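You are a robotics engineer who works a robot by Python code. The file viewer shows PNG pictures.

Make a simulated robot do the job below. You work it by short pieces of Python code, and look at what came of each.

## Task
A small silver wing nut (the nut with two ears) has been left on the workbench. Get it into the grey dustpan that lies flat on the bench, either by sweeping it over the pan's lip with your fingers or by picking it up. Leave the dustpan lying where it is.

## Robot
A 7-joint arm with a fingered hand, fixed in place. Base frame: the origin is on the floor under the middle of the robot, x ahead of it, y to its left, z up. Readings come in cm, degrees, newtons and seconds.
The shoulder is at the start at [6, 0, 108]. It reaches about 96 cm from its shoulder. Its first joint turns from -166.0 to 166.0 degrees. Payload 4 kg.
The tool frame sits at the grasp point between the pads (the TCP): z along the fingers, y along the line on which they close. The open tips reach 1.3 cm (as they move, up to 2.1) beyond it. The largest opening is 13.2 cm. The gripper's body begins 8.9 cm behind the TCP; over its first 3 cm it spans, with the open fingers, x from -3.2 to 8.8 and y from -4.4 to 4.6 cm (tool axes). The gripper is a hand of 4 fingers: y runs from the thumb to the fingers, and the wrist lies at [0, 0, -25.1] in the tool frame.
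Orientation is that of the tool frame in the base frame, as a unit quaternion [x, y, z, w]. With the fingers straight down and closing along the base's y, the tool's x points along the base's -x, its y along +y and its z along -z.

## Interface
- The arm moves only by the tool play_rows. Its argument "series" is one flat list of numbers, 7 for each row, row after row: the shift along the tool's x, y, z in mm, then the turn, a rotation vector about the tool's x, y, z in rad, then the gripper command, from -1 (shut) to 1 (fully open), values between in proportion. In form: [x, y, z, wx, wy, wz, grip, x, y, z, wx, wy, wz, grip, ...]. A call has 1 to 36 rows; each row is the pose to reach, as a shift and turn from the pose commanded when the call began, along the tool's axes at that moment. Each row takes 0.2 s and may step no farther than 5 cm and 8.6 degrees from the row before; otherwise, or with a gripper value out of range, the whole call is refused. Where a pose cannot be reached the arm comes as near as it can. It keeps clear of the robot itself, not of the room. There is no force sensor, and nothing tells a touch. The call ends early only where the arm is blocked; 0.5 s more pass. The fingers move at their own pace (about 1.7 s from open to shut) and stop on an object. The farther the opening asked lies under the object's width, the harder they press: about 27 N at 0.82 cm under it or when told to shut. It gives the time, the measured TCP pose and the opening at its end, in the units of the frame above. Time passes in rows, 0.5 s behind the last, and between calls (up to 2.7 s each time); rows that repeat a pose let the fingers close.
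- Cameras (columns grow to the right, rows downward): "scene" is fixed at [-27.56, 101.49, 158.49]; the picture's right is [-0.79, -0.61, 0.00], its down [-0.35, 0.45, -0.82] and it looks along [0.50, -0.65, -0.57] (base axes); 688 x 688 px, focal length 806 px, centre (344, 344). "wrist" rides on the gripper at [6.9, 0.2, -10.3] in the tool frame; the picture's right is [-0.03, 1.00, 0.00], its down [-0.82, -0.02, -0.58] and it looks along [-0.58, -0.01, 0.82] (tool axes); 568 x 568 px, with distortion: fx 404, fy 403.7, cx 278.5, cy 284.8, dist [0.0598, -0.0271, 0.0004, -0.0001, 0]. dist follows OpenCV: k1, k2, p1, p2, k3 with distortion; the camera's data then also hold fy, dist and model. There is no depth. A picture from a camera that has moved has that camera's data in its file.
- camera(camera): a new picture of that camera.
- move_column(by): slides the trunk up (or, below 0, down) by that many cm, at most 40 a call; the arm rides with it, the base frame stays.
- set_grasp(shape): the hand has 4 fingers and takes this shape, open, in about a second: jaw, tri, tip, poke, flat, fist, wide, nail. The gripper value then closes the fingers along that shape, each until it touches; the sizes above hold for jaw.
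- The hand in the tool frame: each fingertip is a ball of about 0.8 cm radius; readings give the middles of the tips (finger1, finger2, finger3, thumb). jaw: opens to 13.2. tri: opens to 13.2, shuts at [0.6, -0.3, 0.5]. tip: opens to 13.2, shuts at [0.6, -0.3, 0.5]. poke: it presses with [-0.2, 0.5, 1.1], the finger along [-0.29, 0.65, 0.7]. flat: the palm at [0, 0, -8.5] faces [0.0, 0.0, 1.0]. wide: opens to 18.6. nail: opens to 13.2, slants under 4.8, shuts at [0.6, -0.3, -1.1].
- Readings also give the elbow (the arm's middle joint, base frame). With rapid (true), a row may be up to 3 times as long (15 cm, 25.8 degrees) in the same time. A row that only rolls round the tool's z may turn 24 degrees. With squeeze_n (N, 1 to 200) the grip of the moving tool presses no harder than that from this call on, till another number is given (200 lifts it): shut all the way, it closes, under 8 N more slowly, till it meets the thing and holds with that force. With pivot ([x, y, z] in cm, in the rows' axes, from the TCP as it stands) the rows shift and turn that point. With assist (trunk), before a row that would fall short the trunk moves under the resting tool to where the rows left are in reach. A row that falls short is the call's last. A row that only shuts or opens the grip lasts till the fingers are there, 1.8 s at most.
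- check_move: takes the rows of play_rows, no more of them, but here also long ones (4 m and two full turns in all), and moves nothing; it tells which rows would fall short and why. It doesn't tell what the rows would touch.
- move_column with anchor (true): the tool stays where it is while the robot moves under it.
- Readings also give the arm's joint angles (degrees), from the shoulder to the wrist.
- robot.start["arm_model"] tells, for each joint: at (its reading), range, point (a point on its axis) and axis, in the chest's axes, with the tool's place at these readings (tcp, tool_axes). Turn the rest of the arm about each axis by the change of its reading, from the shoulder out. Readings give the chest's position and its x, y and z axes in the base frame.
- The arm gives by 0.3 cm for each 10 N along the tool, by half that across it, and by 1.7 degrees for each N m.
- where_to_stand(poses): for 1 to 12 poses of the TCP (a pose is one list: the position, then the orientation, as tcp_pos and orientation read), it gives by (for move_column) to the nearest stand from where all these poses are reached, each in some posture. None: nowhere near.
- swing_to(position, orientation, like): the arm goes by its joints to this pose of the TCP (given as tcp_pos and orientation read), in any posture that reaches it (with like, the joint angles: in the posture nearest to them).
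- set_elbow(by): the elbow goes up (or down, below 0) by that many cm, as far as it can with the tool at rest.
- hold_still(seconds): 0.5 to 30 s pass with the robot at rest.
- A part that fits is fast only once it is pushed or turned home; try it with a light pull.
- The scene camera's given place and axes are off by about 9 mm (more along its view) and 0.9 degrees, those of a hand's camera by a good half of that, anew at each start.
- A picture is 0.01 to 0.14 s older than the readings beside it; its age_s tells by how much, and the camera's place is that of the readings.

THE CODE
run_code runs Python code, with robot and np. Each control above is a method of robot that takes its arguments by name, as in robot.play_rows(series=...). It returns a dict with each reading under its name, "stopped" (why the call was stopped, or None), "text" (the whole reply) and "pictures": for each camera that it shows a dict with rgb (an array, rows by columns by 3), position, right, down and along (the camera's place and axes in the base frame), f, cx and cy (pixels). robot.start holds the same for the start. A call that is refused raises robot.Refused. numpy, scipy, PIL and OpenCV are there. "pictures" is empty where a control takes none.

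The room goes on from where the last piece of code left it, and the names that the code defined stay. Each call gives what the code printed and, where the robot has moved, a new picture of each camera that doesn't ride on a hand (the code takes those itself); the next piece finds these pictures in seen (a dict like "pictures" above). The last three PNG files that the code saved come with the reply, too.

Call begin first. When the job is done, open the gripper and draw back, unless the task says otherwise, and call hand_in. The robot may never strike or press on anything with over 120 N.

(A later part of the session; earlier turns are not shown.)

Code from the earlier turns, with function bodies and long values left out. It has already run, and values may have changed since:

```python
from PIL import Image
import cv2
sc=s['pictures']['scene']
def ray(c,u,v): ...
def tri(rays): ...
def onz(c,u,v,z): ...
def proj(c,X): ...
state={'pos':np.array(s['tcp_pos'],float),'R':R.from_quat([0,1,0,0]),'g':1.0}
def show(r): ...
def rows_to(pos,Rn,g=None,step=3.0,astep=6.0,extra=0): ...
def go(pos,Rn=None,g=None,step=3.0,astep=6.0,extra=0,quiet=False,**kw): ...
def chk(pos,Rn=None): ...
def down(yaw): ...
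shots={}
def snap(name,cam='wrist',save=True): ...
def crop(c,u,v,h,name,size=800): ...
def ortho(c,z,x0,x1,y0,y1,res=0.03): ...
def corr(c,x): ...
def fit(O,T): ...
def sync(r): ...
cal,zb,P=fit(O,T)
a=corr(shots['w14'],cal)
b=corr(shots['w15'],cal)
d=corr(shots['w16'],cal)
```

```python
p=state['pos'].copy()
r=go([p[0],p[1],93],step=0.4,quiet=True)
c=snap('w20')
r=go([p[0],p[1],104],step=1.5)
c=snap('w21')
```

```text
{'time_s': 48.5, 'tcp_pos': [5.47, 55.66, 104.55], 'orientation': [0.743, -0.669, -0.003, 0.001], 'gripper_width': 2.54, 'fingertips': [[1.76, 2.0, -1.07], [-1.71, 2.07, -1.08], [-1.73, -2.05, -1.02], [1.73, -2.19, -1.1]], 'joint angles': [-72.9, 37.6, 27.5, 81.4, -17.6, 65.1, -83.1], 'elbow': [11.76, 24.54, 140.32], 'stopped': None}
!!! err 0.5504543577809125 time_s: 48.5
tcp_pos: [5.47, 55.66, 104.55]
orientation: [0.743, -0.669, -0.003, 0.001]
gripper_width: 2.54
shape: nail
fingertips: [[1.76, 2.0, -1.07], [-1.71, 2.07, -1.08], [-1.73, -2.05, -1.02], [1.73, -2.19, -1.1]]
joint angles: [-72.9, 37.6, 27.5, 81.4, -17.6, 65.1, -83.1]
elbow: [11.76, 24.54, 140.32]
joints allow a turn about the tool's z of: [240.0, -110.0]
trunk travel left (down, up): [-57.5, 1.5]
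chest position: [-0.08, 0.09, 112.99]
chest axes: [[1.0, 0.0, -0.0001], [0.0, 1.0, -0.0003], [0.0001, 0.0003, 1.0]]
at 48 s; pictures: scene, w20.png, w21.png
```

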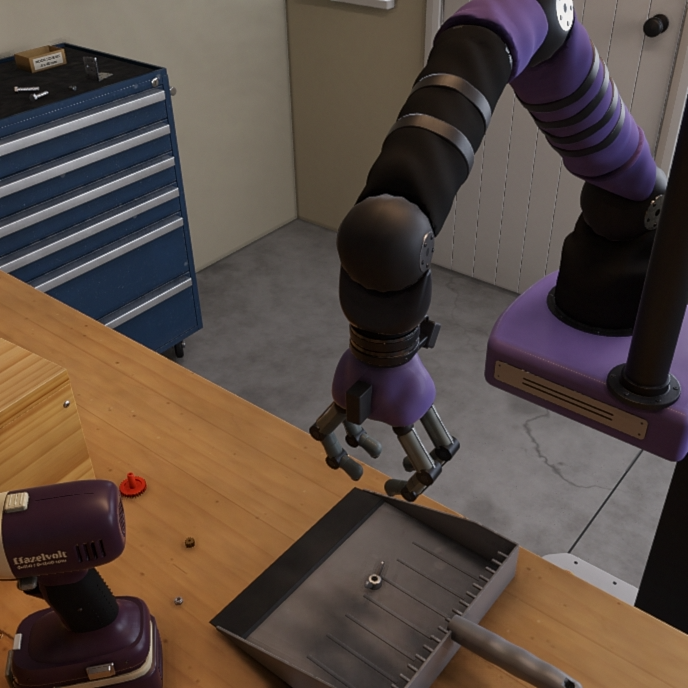

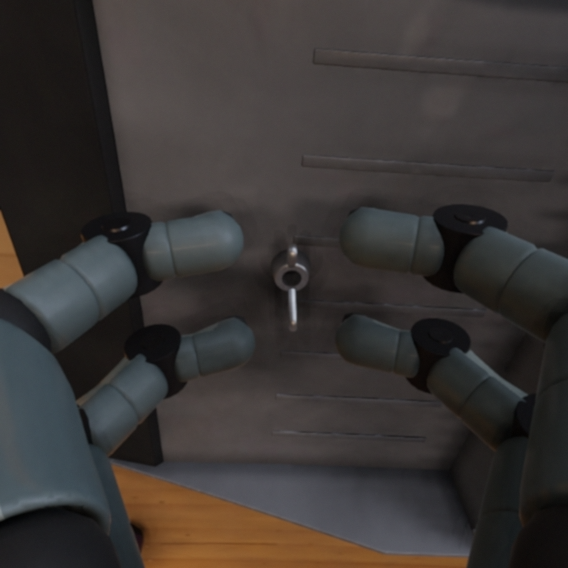

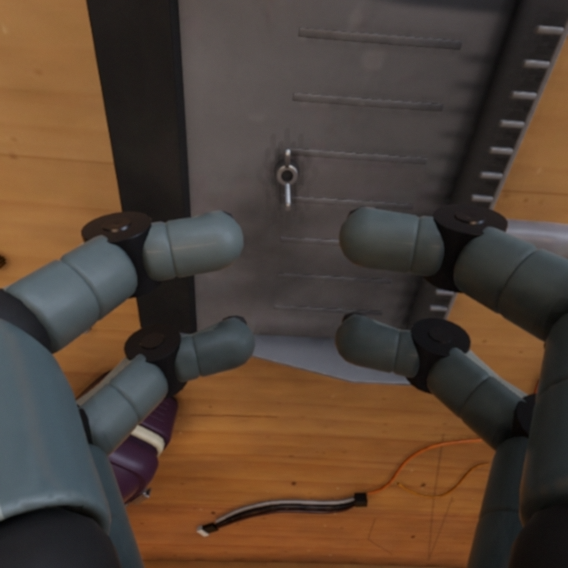

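```python
print(onz(corr(shots['w21'],cal),287,176,91.1))
r=go([14,46,120],g=1,step=2.5)
robot.hold_still(seconds=2)
f=snap('final','scene',save=False)
Image.fromarray(np.hstack([sc['rgb'][330:,:620],f['rgb'][330:,:620]])).save('cmp.png')
df=np.abs(cv2.GaussianBlur(sc['rgb'],(3,3),0).astype(int)-cv2.GaussianBlur(f['rgb'],(3,3),0).astype(int)).max(2)
Image.fromarray(np.clip(df*4,0,255).astype('u1')).save('diff.png')
```

```text
[ 5.20336658 57.27300235 91.1       ]
{'time_s': 50.7, 'tcp_pos': [14.32, 46.1, 120.43], 'orientation': [0.743, -0.669, -0.004, 0.001], 'gripper_width': 13.05, 'fingertips': [[1.77, 7.4, 0.57], [-1.86, 7.43, 0.53], [-1.79, -7.39, 0.41], [1.75, -7.44, 0.54]], 'joint angles': [-55.9, 17.4, 31.1, 84.5, -8.5, 80.4, -98.9], 'elbow': [12.1, 12.81, 147.34], 'stopped': None}
!!! err 0.5452522352086292 time_s: 50.7
tcp_pos: [14.32, 46.1, 120.43]
orientation: [0.743, -0.669, -0.004, 0.001]
gripper_width: 13.05
shape: nail
fingertips: [[1.77, 7.4, 0.57], [-1.86, 7.43, 0.53], [-1.79, -7.39, 0.41], [1.75, -7.44, 0.54]]
joint angles: [-55.9, 17.4, 31.1, 84.5, -8.5, 80.4, -98.9]
elbow: [12.1, 12.81, 147.34]
joints allow a turn about the tool's z of: [280.0, -80.0]
trunk travel left (down, up): [-57.5, 1.5]
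chest position: [-0.09, 0.08, 113.0]
chest axes: [[1.0, 0.0, 0.0], [0.0, 1.0, -0.0002], [0.0, 0.0002, 1.0]]
at 53 s; pictures: scene, cmp.png, diff.png
```

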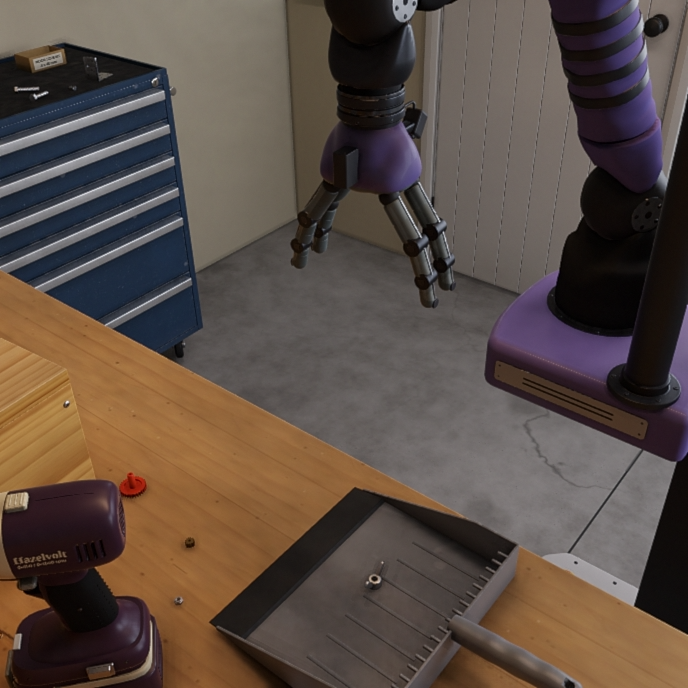

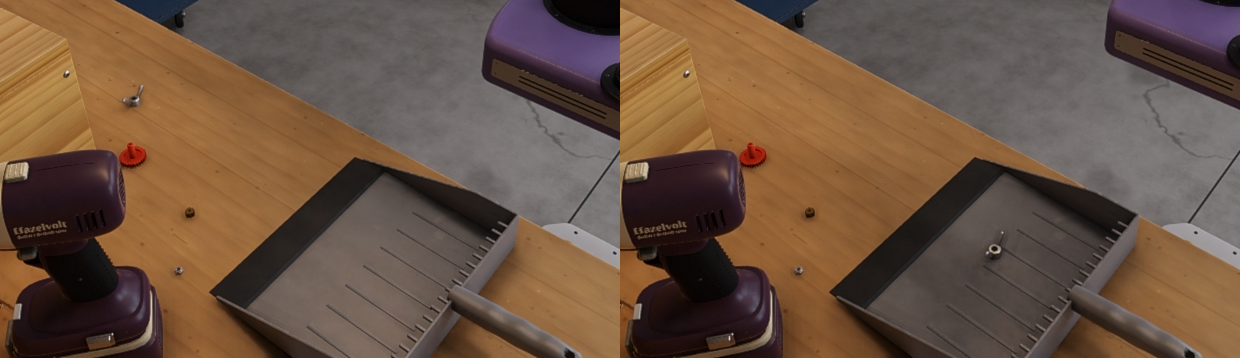

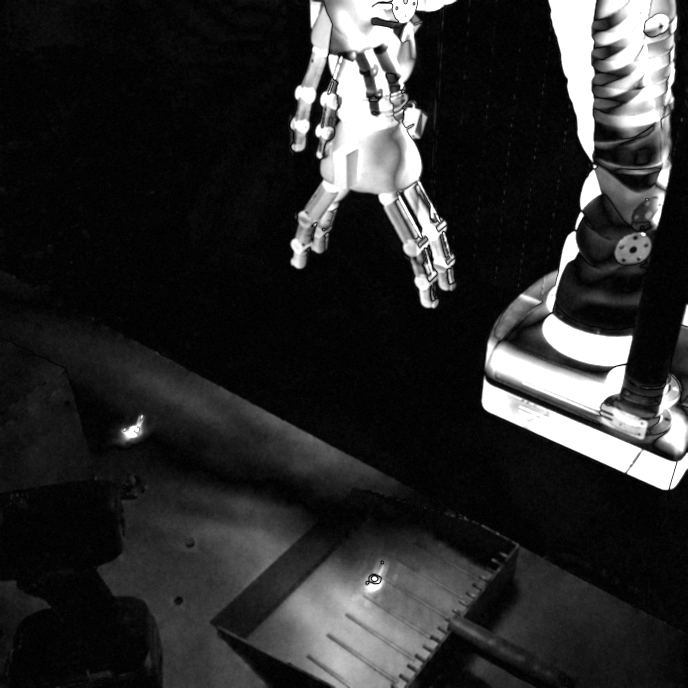

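Request:
hand_in()

```text
Handed in.
```

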